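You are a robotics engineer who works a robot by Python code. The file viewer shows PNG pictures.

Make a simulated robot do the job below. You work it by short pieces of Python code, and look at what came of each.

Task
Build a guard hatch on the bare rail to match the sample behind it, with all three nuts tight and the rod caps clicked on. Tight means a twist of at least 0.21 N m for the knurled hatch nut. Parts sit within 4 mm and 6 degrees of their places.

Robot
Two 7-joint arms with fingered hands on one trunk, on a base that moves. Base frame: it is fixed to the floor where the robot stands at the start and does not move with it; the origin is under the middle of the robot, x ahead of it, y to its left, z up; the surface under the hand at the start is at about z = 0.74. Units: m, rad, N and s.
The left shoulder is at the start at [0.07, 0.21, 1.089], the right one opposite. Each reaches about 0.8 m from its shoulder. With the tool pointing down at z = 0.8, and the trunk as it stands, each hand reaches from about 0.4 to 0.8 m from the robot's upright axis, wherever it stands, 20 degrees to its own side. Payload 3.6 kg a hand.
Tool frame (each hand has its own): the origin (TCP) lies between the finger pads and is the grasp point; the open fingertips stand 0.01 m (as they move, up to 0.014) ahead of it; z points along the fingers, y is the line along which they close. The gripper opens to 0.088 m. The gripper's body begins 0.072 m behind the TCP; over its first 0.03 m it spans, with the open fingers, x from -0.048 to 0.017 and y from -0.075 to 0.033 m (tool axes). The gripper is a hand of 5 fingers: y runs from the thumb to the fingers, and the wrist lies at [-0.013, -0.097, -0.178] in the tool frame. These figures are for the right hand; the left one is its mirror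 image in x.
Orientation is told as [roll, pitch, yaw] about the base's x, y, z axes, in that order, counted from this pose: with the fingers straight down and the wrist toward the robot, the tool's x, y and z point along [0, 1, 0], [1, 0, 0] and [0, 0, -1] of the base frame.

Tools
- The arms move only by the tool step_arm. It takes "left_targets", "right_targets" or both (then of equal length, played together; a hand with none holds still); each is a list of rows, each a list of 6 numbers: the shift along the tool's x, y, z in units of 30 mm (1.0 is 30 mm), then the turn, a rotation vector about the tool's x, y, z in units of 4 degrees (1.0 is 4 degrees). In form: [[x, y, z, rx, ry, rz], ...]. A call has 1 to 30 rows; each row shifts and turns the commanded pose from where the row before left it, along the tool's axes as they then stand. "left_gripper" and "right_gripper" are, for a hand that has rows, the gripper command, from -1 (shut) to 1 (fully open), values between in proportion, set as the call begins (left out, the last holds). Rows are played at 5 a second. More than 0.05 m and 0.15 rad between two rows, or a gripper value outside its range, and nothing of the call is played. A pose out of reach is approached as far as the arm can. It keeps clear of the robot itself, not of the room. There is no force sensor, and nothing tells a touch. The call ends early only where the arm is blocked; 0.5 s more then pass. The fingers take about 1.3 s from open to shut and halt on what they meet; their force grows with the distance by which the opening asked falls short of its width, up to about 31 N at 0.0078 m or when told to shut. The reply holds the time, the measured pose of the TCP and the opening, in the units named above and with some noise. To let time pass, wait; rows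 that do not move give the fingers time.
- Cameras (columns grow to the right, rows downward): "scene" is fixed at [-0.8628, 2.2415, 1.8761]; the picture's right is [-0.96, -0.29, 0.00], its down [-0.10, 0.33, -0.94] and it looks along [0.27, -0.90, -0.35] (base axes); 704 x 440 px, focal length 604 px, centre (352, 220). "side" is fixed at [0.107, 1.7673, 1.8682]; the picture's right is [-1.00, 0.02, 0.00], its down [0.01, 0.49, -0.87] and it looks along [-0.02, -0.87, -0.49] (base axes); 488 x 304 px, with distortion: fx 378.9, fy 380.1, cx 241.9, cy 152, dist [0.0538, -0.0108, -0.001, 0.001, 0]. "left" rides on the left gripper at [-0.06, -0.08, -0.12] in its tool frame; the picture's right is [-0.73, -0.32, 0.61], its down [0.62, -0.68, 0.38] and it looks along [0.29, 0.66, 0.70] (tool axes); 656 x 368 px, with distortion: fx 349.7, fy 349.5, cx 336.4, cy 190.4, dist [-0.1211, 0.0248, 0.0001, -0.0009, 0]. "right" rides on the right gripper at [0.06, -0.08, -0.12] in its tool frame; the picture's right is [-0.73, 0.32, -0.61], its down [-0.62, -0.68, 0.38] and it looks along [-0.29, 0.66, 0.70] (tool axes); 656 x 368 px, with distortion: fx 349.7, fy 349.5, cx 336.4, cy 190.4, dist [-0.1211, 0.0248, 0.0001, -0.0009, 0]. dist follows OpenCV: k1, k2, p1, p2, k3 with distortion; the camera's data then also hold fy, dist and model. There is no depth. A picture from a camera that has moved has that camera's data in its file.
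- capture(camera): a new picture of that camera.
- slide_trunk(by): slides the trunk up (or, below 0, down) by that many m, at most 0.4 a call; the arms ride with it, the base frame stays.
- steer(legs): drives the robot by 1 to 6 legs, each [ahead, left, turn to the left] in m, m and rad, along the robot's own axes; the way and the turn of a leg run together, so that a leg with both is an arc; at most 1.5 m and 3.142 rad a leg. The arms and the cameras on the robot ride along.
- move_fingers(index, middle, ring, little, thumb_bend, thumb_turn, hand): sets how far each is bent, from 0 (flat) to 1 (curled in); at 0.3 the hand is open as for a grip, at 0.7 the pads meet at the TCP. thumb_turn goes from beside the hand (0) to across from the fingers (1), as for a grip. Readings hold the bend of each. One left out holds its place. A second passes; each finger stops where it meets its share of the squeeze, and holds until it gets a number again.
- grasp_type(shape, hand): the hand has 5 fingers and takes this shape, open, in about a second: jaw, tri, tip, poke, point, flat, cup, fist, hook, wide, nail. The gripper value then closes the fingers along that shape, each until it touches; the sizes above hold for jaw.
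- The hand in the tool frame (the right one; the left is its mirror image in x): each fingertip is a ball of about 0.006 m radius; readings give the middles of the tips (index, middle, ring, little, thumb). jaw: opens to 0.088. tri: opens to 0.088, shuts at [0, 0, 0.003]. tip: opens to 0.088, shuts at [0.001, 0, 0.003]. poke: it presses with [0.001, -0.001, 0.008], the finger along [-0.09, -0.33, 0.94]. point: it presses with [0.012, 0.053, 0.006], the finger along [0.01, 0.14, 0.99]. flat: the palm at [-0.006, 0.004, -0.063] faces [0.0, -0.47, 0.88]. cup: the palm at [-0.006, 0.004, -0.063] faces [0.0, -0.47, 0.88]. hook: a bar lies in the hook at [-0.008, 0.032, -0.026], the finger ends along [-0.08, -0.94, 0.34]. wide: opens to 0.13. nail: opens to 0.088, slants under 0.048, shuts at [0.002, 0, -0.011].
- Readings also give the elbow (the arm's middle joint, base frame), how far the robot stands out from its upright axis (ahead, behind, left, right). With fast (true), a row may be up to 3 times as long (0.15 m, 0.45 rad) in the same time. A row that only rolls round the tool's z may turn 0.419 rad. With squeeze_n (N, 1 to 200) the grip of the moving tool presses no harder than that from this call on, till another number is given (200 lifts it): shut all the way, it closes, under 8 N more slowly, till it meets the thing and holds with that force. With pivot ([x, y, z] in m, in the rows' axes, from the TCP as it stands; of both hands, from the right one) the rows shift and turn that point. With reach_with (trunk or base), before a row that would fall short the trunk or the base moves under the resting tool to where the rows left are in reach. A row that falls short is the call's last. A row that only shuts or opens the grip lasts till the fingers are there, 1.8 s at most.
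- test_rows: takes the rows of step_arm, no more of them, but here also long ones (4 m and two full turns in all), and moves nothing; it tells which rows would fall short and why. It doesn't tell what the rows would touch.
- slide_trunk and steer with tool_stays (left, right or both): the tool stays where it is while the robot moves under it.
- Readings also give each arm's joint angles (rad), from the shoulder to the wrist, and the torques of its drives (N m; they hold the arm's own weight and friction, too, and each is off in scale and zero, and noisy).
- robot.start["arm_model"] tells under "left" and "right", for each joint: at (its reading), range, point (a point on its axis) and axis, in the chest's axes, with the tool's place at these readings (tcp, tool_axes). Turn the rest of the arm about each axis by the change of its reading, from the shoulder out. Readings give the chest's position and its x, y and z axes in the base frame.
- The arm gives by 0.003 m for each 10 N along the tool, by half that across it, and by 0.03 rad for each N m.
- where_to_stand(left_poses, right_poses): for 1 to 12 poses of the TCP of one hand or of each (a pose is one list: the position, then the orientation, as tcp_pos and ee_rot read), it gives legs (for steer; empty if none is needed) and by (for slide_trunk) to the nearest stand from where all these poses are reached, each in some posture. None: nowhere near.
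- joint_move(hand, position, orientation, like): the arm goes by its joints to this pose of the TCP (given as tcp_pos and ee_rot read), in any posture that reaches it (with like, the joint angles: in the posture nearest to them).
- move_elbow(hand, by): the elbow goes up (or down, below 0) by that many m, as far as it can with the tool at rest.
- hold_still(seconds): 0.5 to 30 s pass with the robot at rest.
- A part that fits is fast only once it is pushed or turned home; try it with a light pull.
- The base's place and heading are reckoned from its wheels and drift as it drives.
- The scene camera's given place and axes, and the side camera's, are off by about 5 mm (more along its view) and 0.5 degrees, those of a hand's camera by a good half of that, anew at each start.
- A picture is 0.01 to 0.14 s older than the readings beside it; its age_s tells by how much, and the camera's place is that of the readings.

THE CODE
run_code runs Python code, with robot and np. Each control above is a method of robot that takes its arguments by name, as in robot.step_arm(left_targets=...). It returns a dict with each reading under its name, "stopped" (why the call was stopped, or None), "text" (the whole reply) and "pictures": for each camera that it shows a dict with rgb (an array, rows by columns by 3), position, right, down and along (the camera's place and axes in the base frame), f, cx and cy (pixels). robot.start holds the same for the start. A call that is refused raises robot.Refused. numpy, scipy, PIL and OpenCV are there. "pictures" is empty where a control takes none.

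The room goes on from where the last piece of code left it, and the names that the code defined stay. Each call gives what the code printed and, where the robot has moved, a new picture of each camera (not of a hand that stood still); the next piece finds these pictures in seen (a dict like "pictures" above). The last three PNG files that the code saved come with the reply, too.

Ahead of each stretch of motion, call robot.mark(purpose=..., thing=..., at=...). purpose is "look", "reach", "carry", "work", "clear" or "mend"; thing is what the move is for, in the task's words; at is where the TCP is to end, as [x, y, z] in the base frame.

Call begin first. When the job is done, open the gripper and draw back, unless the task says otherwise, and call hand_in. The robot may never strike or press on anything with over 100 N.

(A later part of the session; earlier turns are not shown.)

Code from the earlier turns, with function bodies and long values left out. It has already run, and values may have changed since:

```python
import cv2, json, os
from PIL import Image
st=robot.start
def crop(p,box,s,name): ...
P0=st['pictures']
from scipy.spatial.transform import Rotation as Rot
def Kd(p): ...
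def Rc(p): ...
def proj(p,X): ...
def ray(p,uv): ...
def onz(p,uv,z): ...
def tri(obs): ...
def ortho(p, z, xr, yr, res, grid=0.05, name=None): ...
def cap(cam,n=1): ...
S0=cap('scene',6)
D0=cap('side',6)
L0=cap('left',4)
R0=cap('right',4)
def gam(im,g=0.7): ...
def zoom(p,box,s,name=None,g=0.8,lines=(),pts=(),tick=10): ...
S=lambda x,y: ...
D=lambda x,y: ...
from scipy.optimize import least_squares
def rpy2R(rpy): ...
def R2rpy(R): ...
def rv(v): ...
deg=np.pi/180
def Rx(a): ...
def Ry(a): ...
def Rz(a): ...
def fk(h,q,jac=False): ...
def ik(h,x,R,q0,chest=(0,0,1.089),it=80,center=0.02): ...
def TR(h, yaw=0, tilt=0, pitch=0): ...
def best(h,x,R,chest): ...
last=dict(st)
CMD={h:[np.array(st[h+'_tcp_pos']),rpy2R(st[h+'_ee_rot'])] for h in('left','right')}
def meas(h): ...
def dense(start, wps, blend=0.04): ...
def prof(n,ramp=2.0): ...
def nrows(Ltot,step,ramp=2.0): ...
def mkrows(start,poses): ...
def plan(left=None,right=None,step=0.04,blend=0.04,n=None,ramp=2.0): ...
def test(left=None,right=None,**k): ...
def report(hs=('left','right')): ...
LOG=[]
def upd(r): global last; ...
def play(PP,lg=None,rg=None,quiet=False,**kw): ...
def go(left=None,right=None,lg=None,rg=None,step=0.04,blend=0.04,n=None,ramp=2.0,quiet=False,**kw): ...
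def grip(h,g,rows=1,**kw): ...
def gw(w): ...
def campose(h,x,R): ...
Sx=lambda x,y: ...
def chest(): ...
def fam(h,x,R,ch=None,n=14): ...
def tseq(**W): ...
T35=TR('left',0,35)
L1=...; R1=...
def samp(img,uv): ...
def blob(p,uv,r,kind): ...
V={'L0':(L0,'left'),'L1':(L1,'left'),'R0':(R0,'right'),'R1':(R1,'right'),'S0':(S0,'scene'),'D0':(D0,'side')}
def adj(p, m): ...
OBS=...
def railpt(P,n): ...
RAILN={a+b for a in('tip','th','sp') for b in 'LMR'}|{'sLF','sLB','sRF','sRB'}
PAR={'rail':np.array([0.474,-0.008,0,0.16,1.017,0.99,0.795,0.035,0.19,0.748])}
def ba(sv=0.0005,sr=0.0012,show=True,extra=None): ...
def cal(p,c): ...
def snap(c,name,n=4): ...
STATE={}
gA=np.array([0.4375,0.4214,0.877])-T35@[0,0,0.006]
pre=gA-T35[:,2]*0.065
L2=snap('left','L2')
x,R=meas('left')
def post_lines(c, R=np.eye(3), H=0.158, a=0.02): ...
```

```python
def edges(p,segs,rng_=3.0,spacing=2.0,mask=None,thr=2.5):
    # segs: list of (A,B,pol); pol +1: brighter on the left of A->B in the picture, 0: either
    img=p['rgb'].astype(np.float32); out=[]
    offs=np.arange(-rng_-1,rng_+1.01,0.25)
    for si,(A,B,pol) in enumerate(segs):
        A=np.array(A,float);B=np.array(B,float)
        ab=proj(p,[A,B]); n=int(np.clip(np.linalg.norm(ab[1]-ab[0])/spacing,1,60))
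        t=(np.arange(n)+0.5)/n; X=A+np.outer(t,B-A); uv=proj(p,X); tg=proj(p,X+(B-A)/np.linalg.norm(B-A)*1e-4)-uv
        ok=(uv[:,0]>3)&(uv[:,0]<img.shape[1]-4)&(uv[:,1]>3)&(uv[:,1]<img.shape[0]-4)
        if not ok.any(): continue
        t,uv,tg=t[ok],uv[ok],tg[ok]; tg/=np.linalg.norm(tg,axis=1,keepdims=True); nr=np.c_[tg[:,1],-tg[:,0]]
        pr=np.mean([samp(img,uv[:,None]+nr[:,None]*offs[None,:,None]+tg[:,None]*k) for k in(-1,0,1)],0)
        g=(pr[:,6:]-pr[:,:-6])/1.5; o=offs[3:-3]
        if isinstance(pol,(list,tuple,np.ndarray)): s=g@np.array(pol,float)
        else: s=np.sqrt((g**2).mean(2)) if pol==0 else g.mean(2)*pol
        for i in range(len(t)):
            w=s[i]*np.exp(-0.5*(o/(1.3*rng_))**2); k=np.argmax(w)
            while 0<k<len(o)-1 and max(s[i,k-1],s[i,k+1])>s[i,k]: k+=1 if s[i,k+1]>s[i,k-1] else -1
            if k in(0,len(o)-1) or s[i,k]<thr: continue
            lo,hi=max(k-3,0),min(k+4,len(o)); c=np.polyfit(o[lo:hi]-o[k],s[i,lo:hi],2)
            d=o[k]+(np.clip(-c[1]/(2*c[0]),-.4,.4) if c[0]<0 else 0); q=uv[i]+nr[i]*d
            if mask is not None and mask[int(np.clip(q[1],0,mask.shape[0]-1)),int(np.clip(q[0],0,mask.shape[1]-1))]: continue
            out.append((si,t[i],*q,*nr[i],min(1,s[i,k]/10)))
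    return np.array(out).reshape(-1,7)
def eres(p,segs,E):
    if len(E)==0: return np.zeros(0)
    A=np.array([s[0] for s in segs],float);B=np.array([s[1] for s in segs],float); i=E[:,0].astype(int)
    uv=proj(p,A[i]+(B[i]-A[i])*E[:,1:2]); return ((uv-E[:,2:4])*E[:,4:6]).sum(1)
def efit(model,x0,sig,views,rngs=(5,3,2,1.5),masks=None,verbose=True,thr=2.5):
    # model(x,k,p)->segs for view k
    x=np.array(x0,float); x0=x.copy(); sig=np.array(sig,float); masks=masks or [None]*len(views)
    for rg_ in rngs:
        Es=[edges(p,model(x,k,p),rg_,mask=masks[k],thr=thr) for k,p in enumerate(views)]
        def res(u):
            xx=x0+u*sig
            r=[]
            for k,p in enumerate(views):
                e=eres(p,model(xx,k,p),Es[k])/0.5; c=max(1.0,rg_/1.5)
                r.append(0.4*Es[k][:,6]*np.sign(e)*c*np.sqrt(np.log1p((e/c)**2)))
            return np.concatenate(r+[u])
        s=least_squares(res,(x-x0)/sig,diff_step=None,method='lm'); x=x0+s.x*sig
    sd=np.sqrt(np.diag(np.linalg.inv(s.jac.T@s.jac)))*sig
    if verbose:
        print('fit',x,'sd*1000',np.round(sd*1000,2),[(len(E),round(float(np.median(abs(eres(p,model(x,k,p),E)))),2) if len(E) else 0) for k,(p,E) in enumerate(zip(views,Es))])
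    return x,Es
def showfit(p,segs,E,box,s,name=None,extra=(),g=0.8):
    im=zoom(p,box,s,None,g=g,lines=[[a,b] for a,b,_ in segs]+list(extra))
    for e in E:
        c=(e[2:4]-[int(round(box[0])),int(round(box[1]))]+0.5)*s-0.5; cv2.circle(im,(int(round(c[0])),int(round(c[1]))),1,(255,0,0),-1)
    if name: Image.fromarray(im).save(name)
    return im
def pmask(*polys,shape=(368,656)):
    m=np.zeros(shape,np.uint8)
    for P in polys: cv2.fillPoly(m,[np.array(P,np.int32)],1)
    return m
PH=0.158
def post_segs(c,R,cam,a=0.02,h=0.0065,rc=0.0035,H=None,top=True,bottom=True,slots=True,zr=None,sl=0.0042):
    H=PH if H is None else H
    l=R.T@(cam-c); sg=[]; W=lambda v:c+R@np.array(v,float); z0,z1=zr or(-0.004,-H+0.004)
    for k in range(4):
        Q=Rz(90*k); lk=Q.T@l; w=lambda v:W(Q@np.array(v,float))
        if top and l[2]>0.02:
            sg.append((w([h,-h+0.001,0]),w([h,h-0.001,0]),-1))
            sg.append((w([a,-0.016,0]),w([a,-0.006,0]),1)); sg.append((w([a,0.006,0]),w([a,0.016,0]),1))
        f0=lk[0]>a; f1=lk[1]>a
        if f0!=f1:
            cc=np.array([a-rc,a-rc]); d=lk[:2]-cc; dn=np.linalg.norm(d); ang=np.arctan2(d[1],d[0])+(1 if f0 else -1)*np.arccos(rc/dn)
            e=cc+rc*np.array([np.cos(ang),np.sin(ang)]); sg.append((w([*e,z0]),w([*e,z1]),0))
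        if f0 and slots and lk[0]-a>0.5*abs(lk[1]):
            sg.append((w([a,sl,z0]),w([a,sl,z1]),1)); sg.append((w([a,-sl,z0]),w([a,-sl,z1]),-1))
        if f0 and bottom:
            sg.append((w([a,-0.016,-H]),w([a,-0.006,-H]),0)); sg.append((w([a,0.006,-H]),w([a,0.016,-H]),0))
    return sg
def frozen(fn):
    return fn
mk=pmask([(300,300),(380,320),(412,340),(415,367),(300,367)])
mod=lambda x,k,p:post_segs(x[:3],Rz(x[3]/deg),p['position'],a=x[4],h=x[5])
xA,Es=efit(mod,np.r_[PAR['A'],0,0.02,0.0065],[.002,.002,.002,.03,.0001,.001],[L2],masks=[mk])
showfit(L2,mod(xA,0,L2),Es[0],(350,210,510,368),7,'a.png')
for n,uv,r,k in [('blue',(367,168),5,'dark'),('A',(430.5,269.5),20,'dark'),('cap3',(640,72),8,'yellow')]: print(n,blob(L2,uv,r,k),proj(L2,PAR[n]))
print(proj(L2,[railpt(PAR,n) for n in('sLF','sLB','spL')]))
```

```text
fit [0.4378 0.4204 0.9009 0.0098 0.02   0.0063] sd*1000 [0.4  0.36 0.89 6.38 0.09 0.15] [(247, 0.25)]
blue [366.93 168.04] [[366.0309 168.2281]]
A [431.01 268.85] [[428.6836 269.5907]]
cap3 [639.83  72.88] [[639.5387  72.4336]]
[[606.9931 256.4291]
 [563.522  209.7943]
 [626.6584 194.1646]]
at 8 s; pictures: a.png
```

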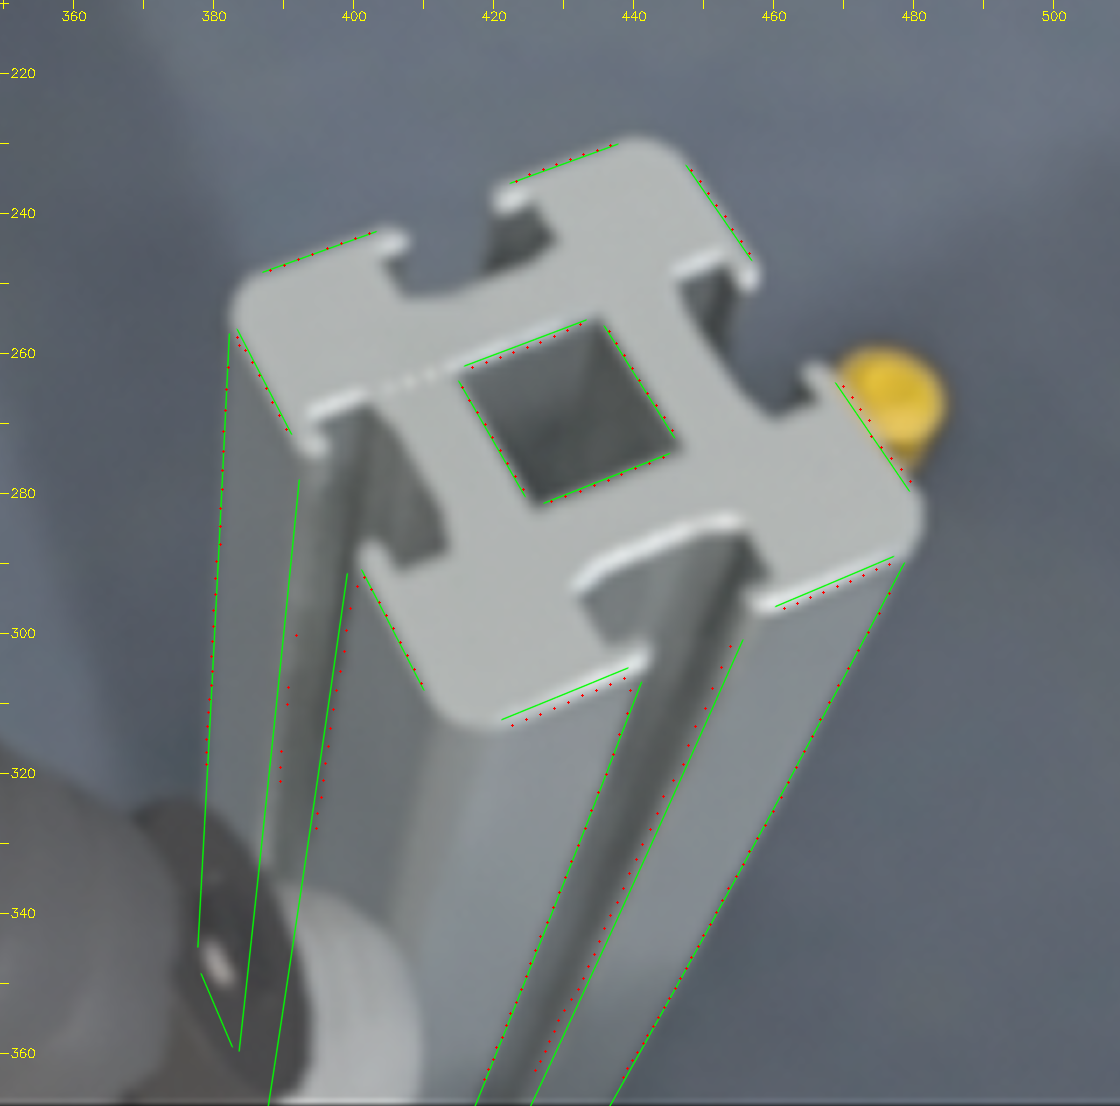

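```python
OBS+=[('blue','L2',366.93,168.04),('A','L2',431.0,268.85),('sLF','L2',607.7,256.0),('sLB','L2',564.0,209.5),('spL','L2',626.5,194.0)]
def extra(P): return np.array([(P['rail'][3]-0.16)/0.0002,(P['A'][2]-P['B'][2])/0.0003,(P['A'][2]-P['C'][2])/0.0003,(P['cap2'][2]-P['cap3'][2])/0.0004,(P['A'][2]-0.9009)/0.002])
ba(extra=extra,show=False); print({k:PAR[k] for k in('rail','A','B','C','mleft','mright','vL2','cap2')})
MNT={'left':[],'right':[]}
def note_mount(h,p,r):
    x,R=np.array(r[h+'_tcp_pos']),rpy2R(r[h+'_ee_rot']); MNT[h].append((R.T@(p['position']-x),Rc(p)@R))
for h in MNT: note_mount(h,P0[h],st)
note_mount('left',L1,LOG[1]); note_mount('right',R1,LOG[1]); note_mount('left',V['L2'][0],last)
def mount(h):
    t=np.mean([m[0] for m in MNT[h]],0); Rm=Rot.from_matrix([m[1] for m in MNT[h]]).mean().as_matrix(); return t,Rm
def tcp_of(h,p):
    t,Rm=mount(h); R=Rc(p).T@Rm; return np.array(p['position'])-R@t,R
def now(h,show=True):
    p=robot.capture(camera=h)['pictures'][h]
    if not any(np.allclose(m[0],meas(h)[1].T@(p['position']-meas(h)[0])) for m in MNT[h]): note_mount(h,p,last)
    x,R=tcp_of(h,p)
    if show: print(h,'cam-implied',x,'-cmd mm',np.round((x-CMD[h][0])*1000,1),'deg',np.round(Rot.from_matrix(R@CMD[h][1].T).as_rotvec()/deg,2))
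    return x,R
x,R=now('left'); off=x-CMD['left'][0]
L2=cal(*V['L2']); xA,Es=efit(mod,xA,[.002,.002,.002,.03,.0001,.001],[L2],masks=[mk])
gA=np.r_[xA[:2],xA[2]-0.022]-T35@[0,0,0.006]
TA=Rz(xA[3]/deg)@T35
robot.mark(purpose='reach',thing='left post',at=gA.tolist())
go([(gA-off,TA)],step=0.025)
now('left'); L3=snap('left','L3')
zoom(L3,(240,140,656,368),3,'a.png',lines=post_lines(xA[:3],Rz(xA[3]/deg)))
```

```text
{'rail': array([ 0.4763, -0.0078, -0.0113,  0.1601,  1.0241,  0.9896,  0.8014,  0.0339,  0.1896,  0.752 ]), 'A': array([0.4371, 0.4194, 0.901 ]), 'B': array([ 0.6067, -0.303 ,  0.901 ]), 'C': array([ 0.7032, -0.4783,  0.901 ]), 'mleft': array([-0.0011, -0.0013,  0.0052,  0.0004,  0.002 , -0.0086]), 'mright': array([-0.0002,  0.001 , -0.0034,  0.0014,  0.0034, -0.002 ]), 'vL2': array([-0.0003,  0.0001, -0.0001,  0.0001,  0.0002,  0.0001]), 'cap2': array([0.4889, 0.3176, 0.7492])}
left cam-implied [0.4381 0.4641 0.9368] -cmd mm [0.6 1.9 1.6] deg [ 0.07  0.12 -0.15]
fit [0.4377 0.4191 0.9009 0.0101 0.02   0.0063] sd*1000 [0.4  0.36 0.89 6.33 0.09 0.15] [(245, 0.22)]
t 9.8 chest [0.0013, 0.001, 1.0917]
left pos [0.4375 0.4232 0.8834] rpy [-34.9   0.1   0.5] w 0.0721 | meas-cmd mm [0.4 2.6 1.2] deg [ 0.11  0.06 -0.07] q [2.089, 1.763, -2.211, 1.765, 2.084, -0.81, -0.033] elb [0.0451, 0.512, 1.0596]
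left cam-implied [0.4373 0.4224 0.8826] -cmd mm [0.2 1.8 0.3] deg [ 0.1   0.09 -0.12]
at 10 s; pictures: scene, left, side, a.png
```

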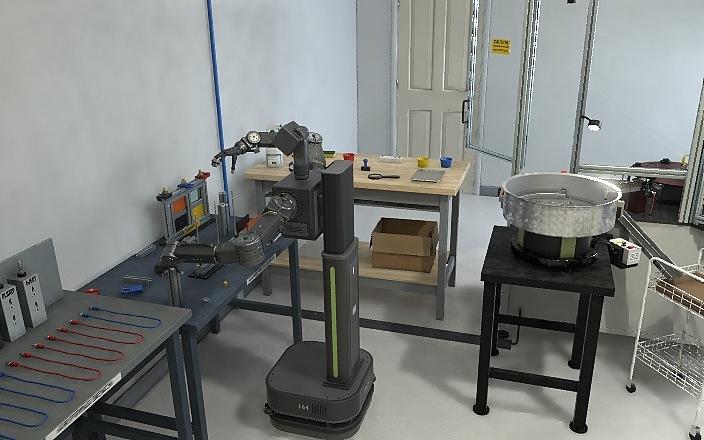

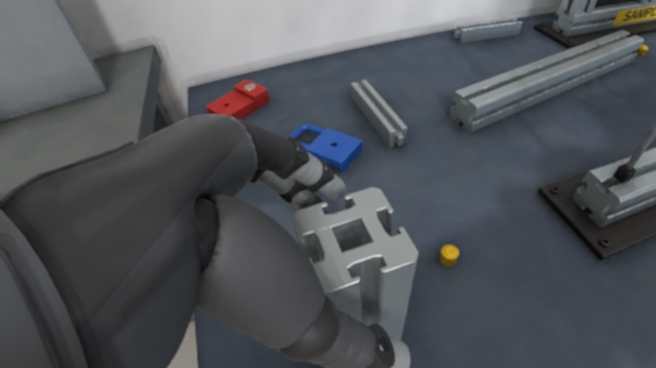

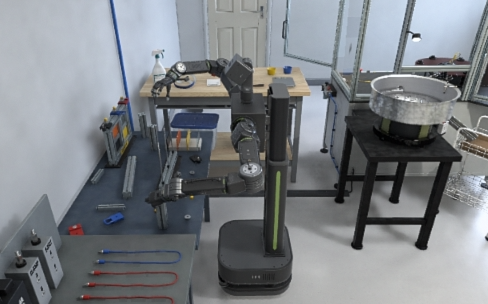

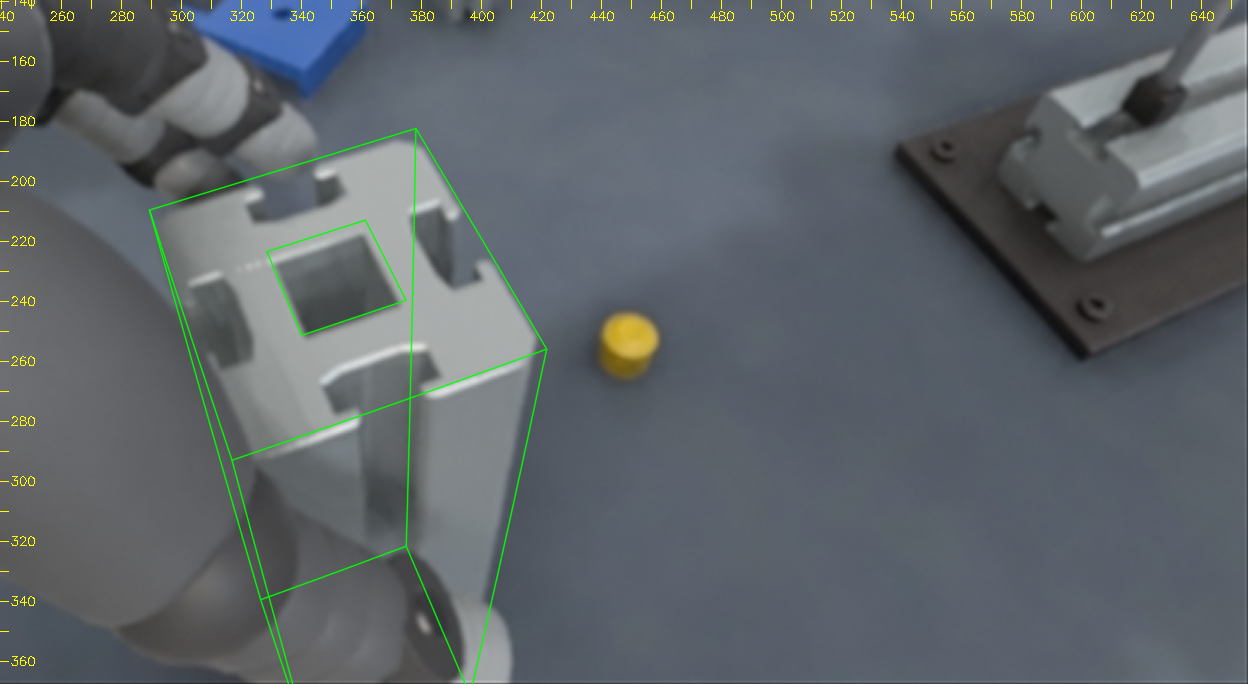

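```python
grip('left',-1); print(last['left_fingertips'],last['left_bend'])
now('left'); L4=snap('left','L4')
zoom(L4,(240,140,656,368),3,'a.png',lines=post_lines(xA[:3],Rz(xA[3]/deg)))
```

```text
t 12.2 chest [0.0014, 0.001, 1.0917]
left pos [0.4377 0.4229 0.8831] rpy [-34.8   0.1   0.2] w 0.033 | meas-cmd mm [0.6 2.3 0.9] deg [ 0.22  0.12 -0.35] q [2.089, 1.763, -2.211, 1.766, 2.084, -0.808, -0.033] elb [0.0451, 0.512, 1.0596]
[[-0.0076, 0.0175, 0.003], [0.0073, 0.0177, 0.0034], [0.0203, -0.0056, -0.0477], [0.031, -0.0068, -0.0524], [0.0007, -0.0287, 0.0018]] [0.6, 0.59, 0.95, 0.96, 0.54, 1.0]
left cam-implied [0.4375 0.4223 0.8823] -cmd mm [0.4 1.7 0.1] deg [ 0.13  0.11 -0.17]
at 12 s; pictures: scene, left, side, a.png
```

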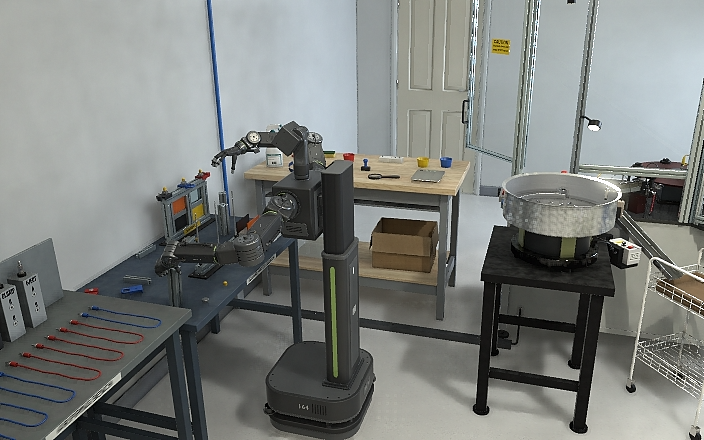

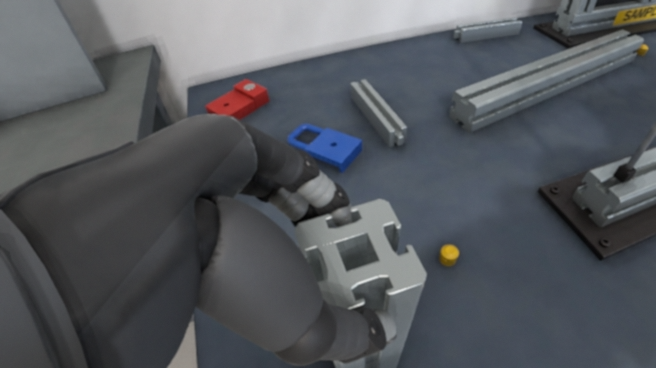

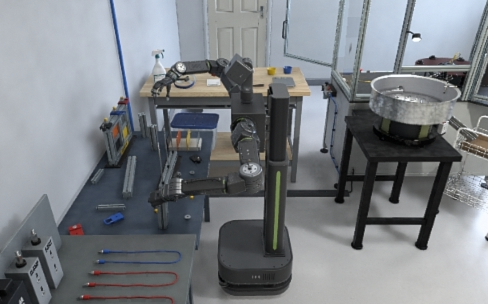

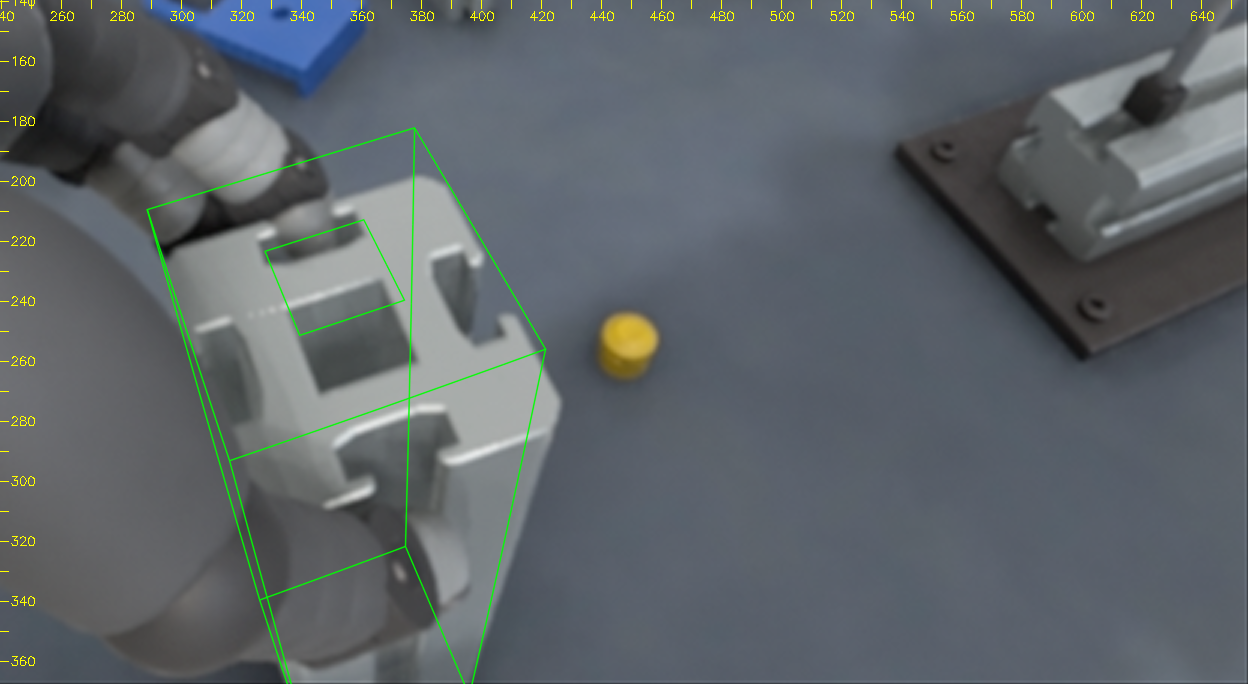

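```python
R2=snap('right','R2')
mkLg=pmask([(0,100),(250,110),(350,195),(345,212),(300,226),(296,232),(318,283),(330,300),(385,308),(398,330),(396,345),(340,364),(330,368),(0,368)])
mod6=lambda x,k,p:post_segs(x[:3],rv(x[3:6]),p['position'])
x6,Es=efit(mod6,np.r_[xA[:3]+[-0.006,0,0],0,-0.03,0],[.005,.005,.003,.05,.05,.05],[L4,R2],rngs=(6,4,3,2,1.5),masks=[mkLg,None])
print(x6[3:]/deg)
showfit(L4,mod6(x6,0,L4),Es[0],(270,180,450,368),6,'a.png'); showfit(R2,mod6(x6,1,R2),Es[1],(20,35,120,150),9,'b.png')
```

```text
Traceback (most recent call last):
  File "code21", line 5, in <module>
    x6,Es=efit(mod6,np.r_[xA[:3]+[-0.006,0,0],0,-0.03,0],[.005,.005,.003,.05,.05,.05],[L4,R2],rngs=(6,4,3,2,1.5),masks=[mkLg,None])
          ~~~~^^^^^^^^^^^^^^^^^^^^^^^^^^^^^^^^^^^^^^^^^^^^^^^^^^^^^^^^^^^^^^^^^^^^^^^^^^^^^^^^^^^^^^^^^^^^^^^^^^^^^^^^^^^^^^^^^^^^^
  File "code18", line 42, in efit
    s=least_squares(res,(x-x0)/sig,diff_step=None,method='lm'); x=x0+s.x*sig
  File "code18", line 39, in res
    e=eres(p,model(xx,k,p),Es[k])/0.5; c=max(1.0,rg_/1.5)
      ~~~~^^^^^^^^^^^^^^^^^^^^^^^
  File "code18", line 29, in eres
    uv=proj(p,A[i]+(B[i]-A[i])*E[:,1:2]); return ((uv-E[:,2:4])*E[:,4:6]).sum(1)
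              ~^^^
IndexError: index 18 is out of bounds for axis 0 with size 18
at 12 s; pictures: none, as the robot has not moved
```

```python
def ofit(local,c0,R0_,views,sig=(.004,.004,.004,.04,.04,.04),ex0=(),exsig=(),rngs=(5,3,2,1.5),masks=None,verbose=True,thr=2.5,vsig=0.0,wts=None):
    # rigid object; local(l,ex,k)->segs in the object's frame, l: camera place in that frame
    c0=np.array(c0,float); nv=len(views); ne=len(ex0)
    sig=np.r_[sig,exsig,[max(vsig,1e-9)]*(3*nv if vsig else 0)]; x0=np.r_[c0,0,0,0,ex0,np.zeros(3*nv if vsig else 0)]; x=x0.copy(); masks=masks or [None]*nv; wts=wts or [1]*nv
    def world(xx,k,l):
        R=rv(xx[3:6])@R0_; c=xx[:3]+(xx[6+ne+3*k:9+ne+3*k] if vsig else 0)
        return [(c+R@np.array(a,float),c+R@np.array(b,float),pol) for a,b,pol in local(l,xx[6:6+ne],k)]
    for rg_ in rngs:
        ls=[(rv(x[3:6])@R0_).T@(p['position']-x[:3]) for p in views]
        Es=[edges(p,world(x,k,ls[k]),rg_,mask=masks[k],thr=thr) for k,p in enumerate(views)]
        def res(u):
            xx=x0+u*sig; r=[]
            for k,p in enumerate(views):
                e=eres(p,world(xx,k,ls[k]),Es[k])/0.5; c=max(1.0,rg_/1.5)
                r.append(wts[k]*0.4*Es[k][:,6]*np.sign(e)*c*np.sqrt(np.log1p((e/c)**2)))
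            return np.concatenate(r+[u])
        def jac(u):
            r0=res(u); return np.array([(res(u+1e-4*e)-r0)/1e-4 for e in np.eye(len(u))]).T
        s=least_squares(res,(x-x0)/sig,jac=jac,method='lm',max_nfev=25,xtol=1e-5,ftol=1e-5); x=x0+s.x*sig
    cov=np.linalg.inv(s.jac.T@s.jac)*np.outer(sig,sig); sd=np.sqrt(np.diag(cov))
    segs=[world(x,k,ls[k]) for k in range(nv)]; R=rv(x[3:6])@R0_
    if verbose: print('c',x[:3],'rot deg',np.round(Rot.from_matrix(R).as_euler('xyz')/deg,2),'ex',x[6:6+ne],'| sd mm',np.round(sd[:3]*1e3,2),'deg',np.round(sd[3:6]/deg,2),np.round(sd[6:6+ne]*1e3,2),[(len(E),round(float(np.median(abs(eres(p,sg,E)))),2) if len(E) else 0) for p,sg,E in zip(views,segs,Es)], ('voff',np.round(x[6+ne:]*1e3,1)) if vsig else '')
    return dict(c=x[:3],R=R,ex=x[6:6+ne],segs=segs,Es=Es,views=views,cov=cov,voff=x[6+ne:].reshape(-1,3))
def sf(F,k,name=None,box=None,pad=18,W=1000,extra=(),g=0.8):
    p=F['views'][k]
    if box is None:
        uv=proj(p,[q for a,b,_ in F['segs'][k] for q in(a,b)]); uv=uv[uv[:,0]>-5000]; H_,W_=p['rgb'].shape[:2]
        box=(max(0,uv[:,0].min()-pad),max(0,uv[:,1].min()-pad),min(W_,uv[:,0].max()+pad),min(H_,uv[:,1].max()+pad))
    s=min(10,W/max(box[2]-box[0],(box[3]-box[1])*1.15))
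    return showfit(p,F['segs'][k],F['Es'][k],box,s,name,extra,g)
def hcat(ims,name):
    H=max(i.shape[0] for i in ims); Image.fromarray(np.concatenate([np.pad(i,((0,H-i.shape[0]),(0,4),(0,0))) for i in ims],1)).save(name)
postL=lambda l,ex,k:post_segs(np.zeros(3),np.eye(3),l)
F=ofit(postL,xA[:3]+[-0.006,0,0],Ry(-2),[L4,R2],rngs=(6,4,3,2,1.5),masks=[mkLg,None],vsig=0.0007)
hcat([sf(F,0,W=800),sf(F,1,W=800)],'a.png')
```

```text
c [0.4289 0.4201 0.9011] rot deg [ 0.06 -2.71 -0.5 ] ex [] | sd mm [0.53 0.67 0.66] deg [0.22 0.19 0.38] [] [(154, 0.28), (174, 0.13)] ('voff', array([-0.3, -0.1, -0.3,  0.2,  0.1,  0.3]))
at 12 s; pictures: a.png
```

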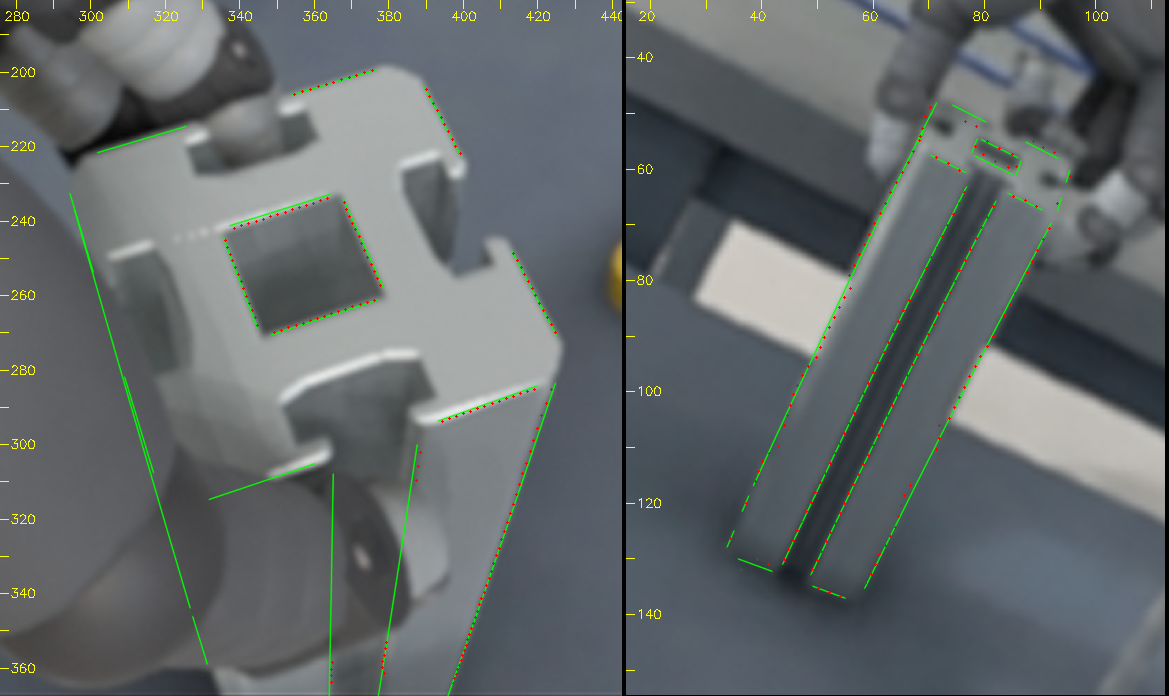

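```python
def rod(n,z=None):
    X=railpt(PAR,'tip'+n).copy()
    if z is not None: X[2]=z
    return X
RY=lambda: Rz(PAR['rail'][2]/deg)
def inhand(h,c,R,p_raw):
    x,Rt=tcp_of(h,p_raw); return Rt.T@(c-x),Rt.T@R
def tcp_for(ih,c,R):
    Rt=R@ih[1].T; return np.array(c)-Rt@ih[0],Rt
def corr(h,target):
    # command that makes the camera-implied TCP arrive at target
    x,R=now(h,False); return target[0]-(x-CMD[h][0]),CMD[h][1]@R.T@target[1]
ih=inhand('left',F['c']+F['voff'][0],F['R'],V['L4'][0]); print(ih[0])
tg=corr('left',tcp_for(ih,rod('L')+[0,0,PH+0.02],RY())); print(tg[0],R2rpy(tg[1])/deg)
x0=CMD['left'][0]
wl=[(x0+[0,0,0.10],CMD['left'][1]),((0.47,0.30,tg[0][2]-0.005),tg[1]),tg]
PP=plan(wl,step=0.04,blend=0.07); r=robot.test_rows(left_targets=mkrows(CMD['left'],PP['left'])); print(len(PP['left']),r['text'][:200])
if r['text'].startswith('every'):
    robot.mark(purpose='carry',thing='left post',at=tg[0].tolist())
    play(PP); x,R=now('left'); L5=snap('left','L5'); R3=snap('right','R3')
    F=ofit(postL,x+R@ih[0],R@ih[1],[L5,R3],rngs=(6,4,3,2,1.5),masks=[mkLg,None],vsig=0.001)
    hcat([sf(F,0,W=800),sf(F,1,W=800,box=(100,0,240,130),extra=[[rod('L'),rod('L',0.95)]])],'a.png')
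```

```text
[-0.0123 -0.0089 -0.0138]
[0.4857 0.1529 1.1832] [-35.0168   2.7094   0.4218]
15 every row is in reach
left fingertips at the last pose, as now bent (base frame): [[0.501, 0.146, 1.184], [0.502, 0.158, 1.176], [0.479, 0.198, 1.21], [0.478, 0.208, 1.209], [0.455, 0.152, 1.183]]
t 16.3 chest [0.0026, -0.0002, 1.0898]
left pos [0.4842 0.1548 1.184 ] rpy [-34.7   2.6   0.5] w 0.0237 | meas-cmd mm [-1.5  1.9  0.8] deg [ 0.3  -0.13  0.02] q [2.318, 1.037, -1.705, 1.871, 1.904, -1.138, 1.141] elb [0.2044, 0.4624, 1.2098]
left cam-implied [0.4849 0.1537 1.1828] -cmd mm [-0.8  0.8 -0.4] deg [ 0.35 -0.14 -0.04]
c [0.4796 0.153  1.2011] rot deg [-8.63  2.61 -7.25] ex [] | sd mm [0.75 0.92 0.9 ] deg [0.13 0.2  0.33] [] [(159, 0.32), (159, 0.26)] ('voff', array([-0.4,  0.3,  0. ,  0.5, -0.2, -0.1]))
at 16 s; pictures: scene, left, side, a.png
```

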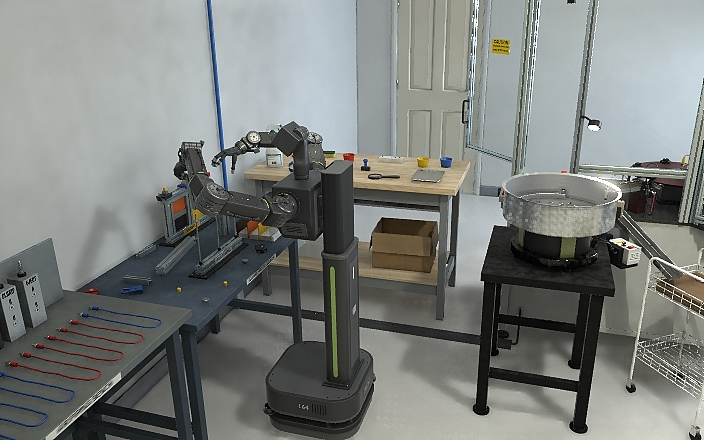

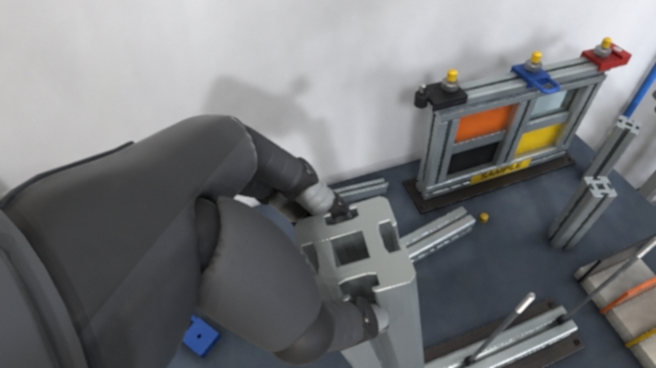

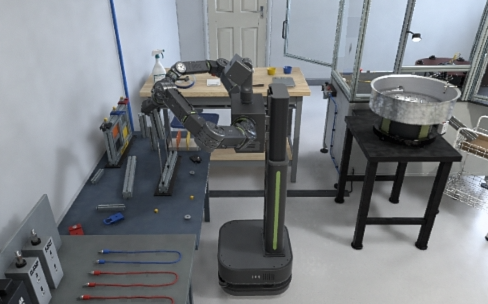

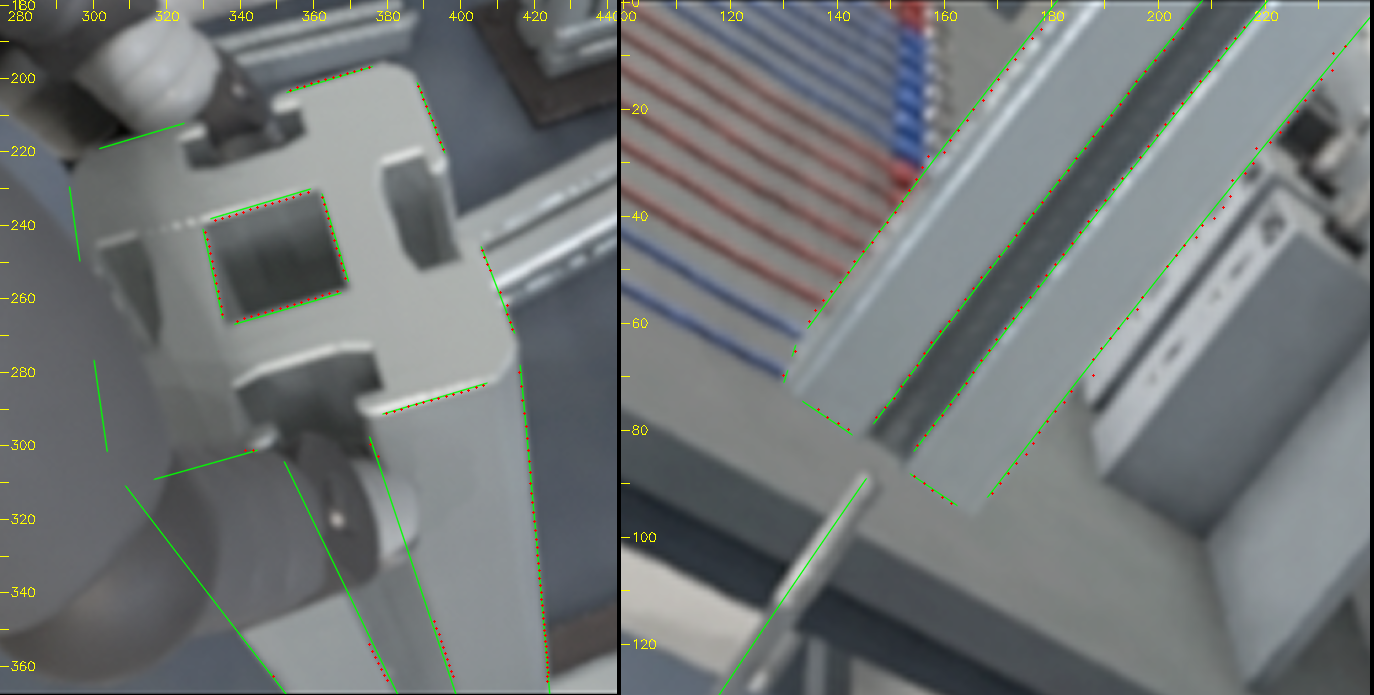

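```python
print(last['left_fingertips'],last['left_bend'])
ih=inhand('left',F['c']+F['voff'][0],F['R'],V['L5'][0]); print(ih[0],Rot.from_matrix(ih[1]).as_euler('xyz')/deg)
tg=corr('left',tcp_for(ih,rod('L')+[0,0,PH+0.008],RY())); print(tg[0],R2rpy(tg[1])/deg)
if tseq(left=[tg]):
    robot.mark(purpose='carry',thing='left post',at=tg[0].tolist())
    go([tg],step=0.015); x,R=now('left'); L6=snap('left','L6'); R4=snap('right','R4')
    print(last['left_fingertips'],last['left_bend'])
    F=ofit(postL,x+R@ih[0],R@ih[1],[L6,R4],rngs=(6,4,3,2,1.5),masks=[mkLg,None],vsig=0.001)
    ih2=inhand('left',F['c']+F['voff'][0],F['R'],V['L6'][0]); print(ih2[0],Rot.from_matrix(ih2[1]).as_euler('xyz')/deg)
    print('bottom',F['c']+F['R']@[0,0,-PH],'rod',rod('L'))
    hcat([sf(F,0,W=800),sf(F,1,W=800,box=(100,0,240,130),extra=[[rod('L'),rod('L',0.95)]])],'a.png')
```

```text
[[-0.0046, 0.0132, 0.0027], [0.0082, 0.0189, 0.0042], [0.0215, -0.0041, -0.0545], [0.0311, -0.0054, -0.0589], [0.0015, -0.0241, 0.0016]] [0.64, 0.58, 1.0, 1.0, 0.6, 1.0]
[-0.0106 -0.0065 -0.0147] [-153.855    -4.3925   96.2605]
[0.4854 0.1552 1.1727] [-26.788   -0.9793   6.9526]
every row is in reach
t 18.0 chest [0.0029, -0.0, 1.0916]
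left pos [0.4846 0.157  1.1733] rpy [-26.5  -0.8   6.6] w 0.0231 | meas-cmd mm [-0.8  1.8  0.6] deg [ 0.29  0.21 -0.36] q [2.4, 0.998, -1.777, 1.951, 1.74, -1.196, 1.285] elb [0.2032, 0.4536, 1.2261]
left cam-implied [0.4843 0.1569 1.1733] -cmd mm [-1.1  1.7  0.6] deg [ 0.26  0.29 -0.33]
[[-0.0077, 0.0129, 0.0034], [0.0069, 0.0193, 0.0043], [0.0215, -0.0041, -0.0545], [0.0311, -0.0054, -0.0589], [0.0015, -0.0241, 0.0016]] [0.64, 0.58, 1.0, 1.0, 0.6, 1.0]
c [0.4785 0.1523 1.1905] rot deg [-0.53 -0.47 -4.07] ex [] | sd mm [0.75 0.92 0.86] deg [0.11 0.18 0.33] [] [(155, 0.29), (175, 0.17)] ('voff', array([-1. ,  0.5,  0.2,  1. , -0.5, -0.2]))
[-0.0107 -0.007  -0.0142] [-154.5552   -4.9547   99.4772]
bottom [0.4797 0.1508 1.0325] rod [0.4781 0.1523 1.0241]
at 18 s; pictures: scene, left, side, a.png
```

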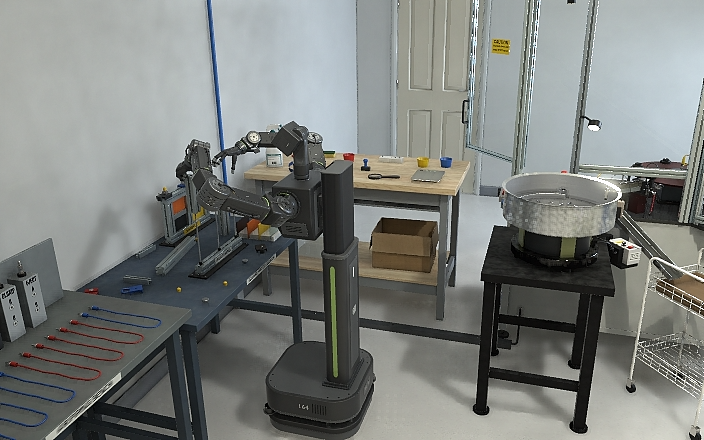

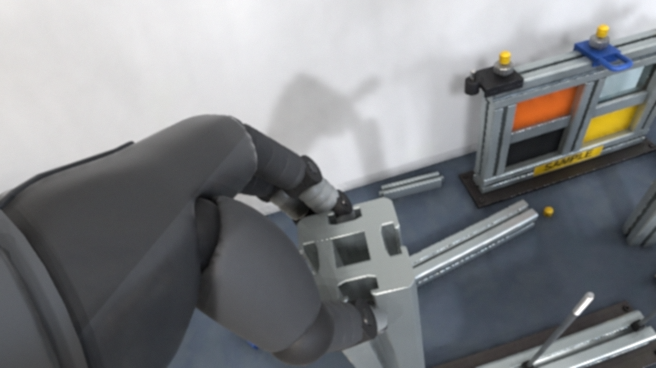

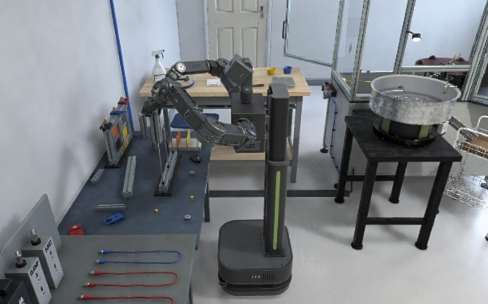

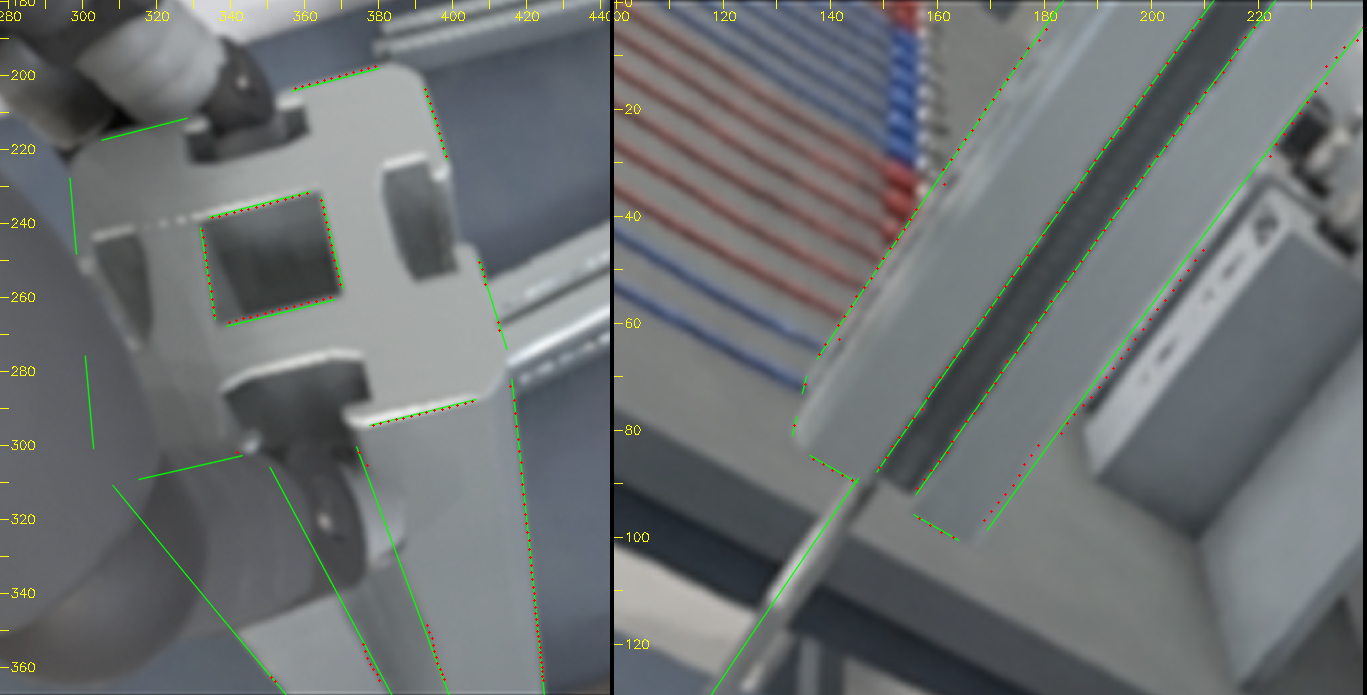

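```python
def cyl(c,r,z0,z1,l,pol=0):
    d=np.array(l[:2])-c; dn=np.linalg.norm(d); out=[]
    for s in(1,-1):
        a=np.arctan2(d[1],d[0])+s*np.arccos(min(r/dn,0.99)); e=np.array(c)+r*np.array([np.cos(a),np.sin(a)]); out.append(([*e,z0],[*e,z1],pol))
    return out
def beam_segs(l,y0,y1,zc,a=0.02,rc=0.0035,sl=0.0042,skip=(),low=True):
    # 40x40 profile along y, centre (0,zc)
    sg=[]; lk0=np.array([l[0],l[2]-zc])
    spans=[]; ys=[y0]+[v for s in skip for v in(s-0.012,s+0.012)]+[y1]
    spans=[(ys[i],ys[i+1]) for i in range(0,len(ys),2) if ys[i+1]-ys[i]>0.01]
    for k in range(4):
        cs,sn=np.cos(k*np.pi/2),np.sin(k*np.pi/2); Q=np.array([[cs,-sn],[sn,cs]]); lk=Q.T@lk0
        w=lambda e,y:[(Q@e)[0],y,(Q@e)[1]+zc]
        f0=lk[0]>a;f1=lk[1]>a
        if f0!=f1:
            cc=np.array([a-rc,a-rc]); d=lk-cc; ang=np.arctan2(d[1],d[0])+(1 if f0 else -1)*np.arccos(rc/np.linalg.norm(d)); e=cc+rc*np.array([np.cos(ang),np.sin(ang)])
            if low or (Q@e)[1]>0: sg.append((w(e,y0),w(e,y1),0))
        if f0 and lk[0]-a>0.9*abs(lk[1]):
            for ya,yb in spans:
                sg.append((w(np.array([a,sl]),ya),w(np.array([a,sl]),yb),-1)); sg.append((w(np.array([a,-sl]),ya),w(np.array([a,-sl]),yb),1))
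    return sg
# rail frame: origin on the middle rod at the rail's top face
def rail_local(l,ex,k,rods=(1,0,-1)):
    rr,px,py,pz,ye=ex if len(ex) else RAILEX
    sg=[]
    for i in rods: sg+=cyl([0,0.16*i],rr,0.02,0.226,l)
    sg+=beam_segs(l,-0.175,0.175,-0.02,skip=(-0.16,0,0.16),low=False)
    sg+=[([px,-py+.005,pz],[px,py-.005,pz],0)]
    if l[0]>-px-0.05: sg+=[([-px,-py+.005,pz],[-px,py-.005,pz],0)]
    for s in(1,-1):
        if l[1]*s<py+0.05:
            if l[1]*s>py-0.15: sg+=[([-px+.004,s*py,pz],[px-.004,s*py,pz],0)]
        if l[1]*s<0.18: sg+=[([-0.016,s*ye,0],[-0.006,s*ye,0],0),([0.006,s*ye,0],[0.016,s*ye,0],0)]
    return sg
names=['L0','R0','R1','L1','L3']
mkL=pmask([(0,100),(250,110),(350,180),(345,212),(330,300),(415,340),(415,368),(0,368)])
mkR=pmask([(656,130),(440,110),(335,165),(345,240),(260,350),(260,368),(656,368)])
Fr=ofit(rail_local,[0.4763,-0.0078,0.79],RY(),[cal(*V[n]) for n in names],sig=(.003,.003,.004,.003,.003,.01),ex0=(0.004,0.044,0.2,-0.04,0.18),exsig=(.001,.003,.003,.0002,.001),vsig=0.0005,rngs=(3,2,1.5),masks=[mkL if n[0]=='L' else mkR for n in names])
hcat([sf(Fr,0,W=700),sf(Fr,1,W=600)],'a.png'); hcat([sf(Fr,2,W=900),sf(Fr,4,W=600)],'b.png')
```

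```text
c [ 0.4766 -0.0076  0.7894] rot deg [ 0.08 -0.02 -0.64] ex [ 0.0029  0.0438  0.2012 -0.04    0.1801] | sd mm [0.31 0.41 0.82] deg [0.1  0.08 0.07] [0.09 0.42 0.67 0.2  0.62] [(256, 0.28), (150, 0.39), (358, 0.39), (127, 0.26), (49, 0.43)] ('voff', array([-0.6, -0.1,  0.1,  0.3,  0.3,  0.1,  0.3, -0. , -0. ,  0.3, -0.2,  0.3, -0.4,  0.1, -0.4]))
at 18 s; pictures: a.png, b.png
```

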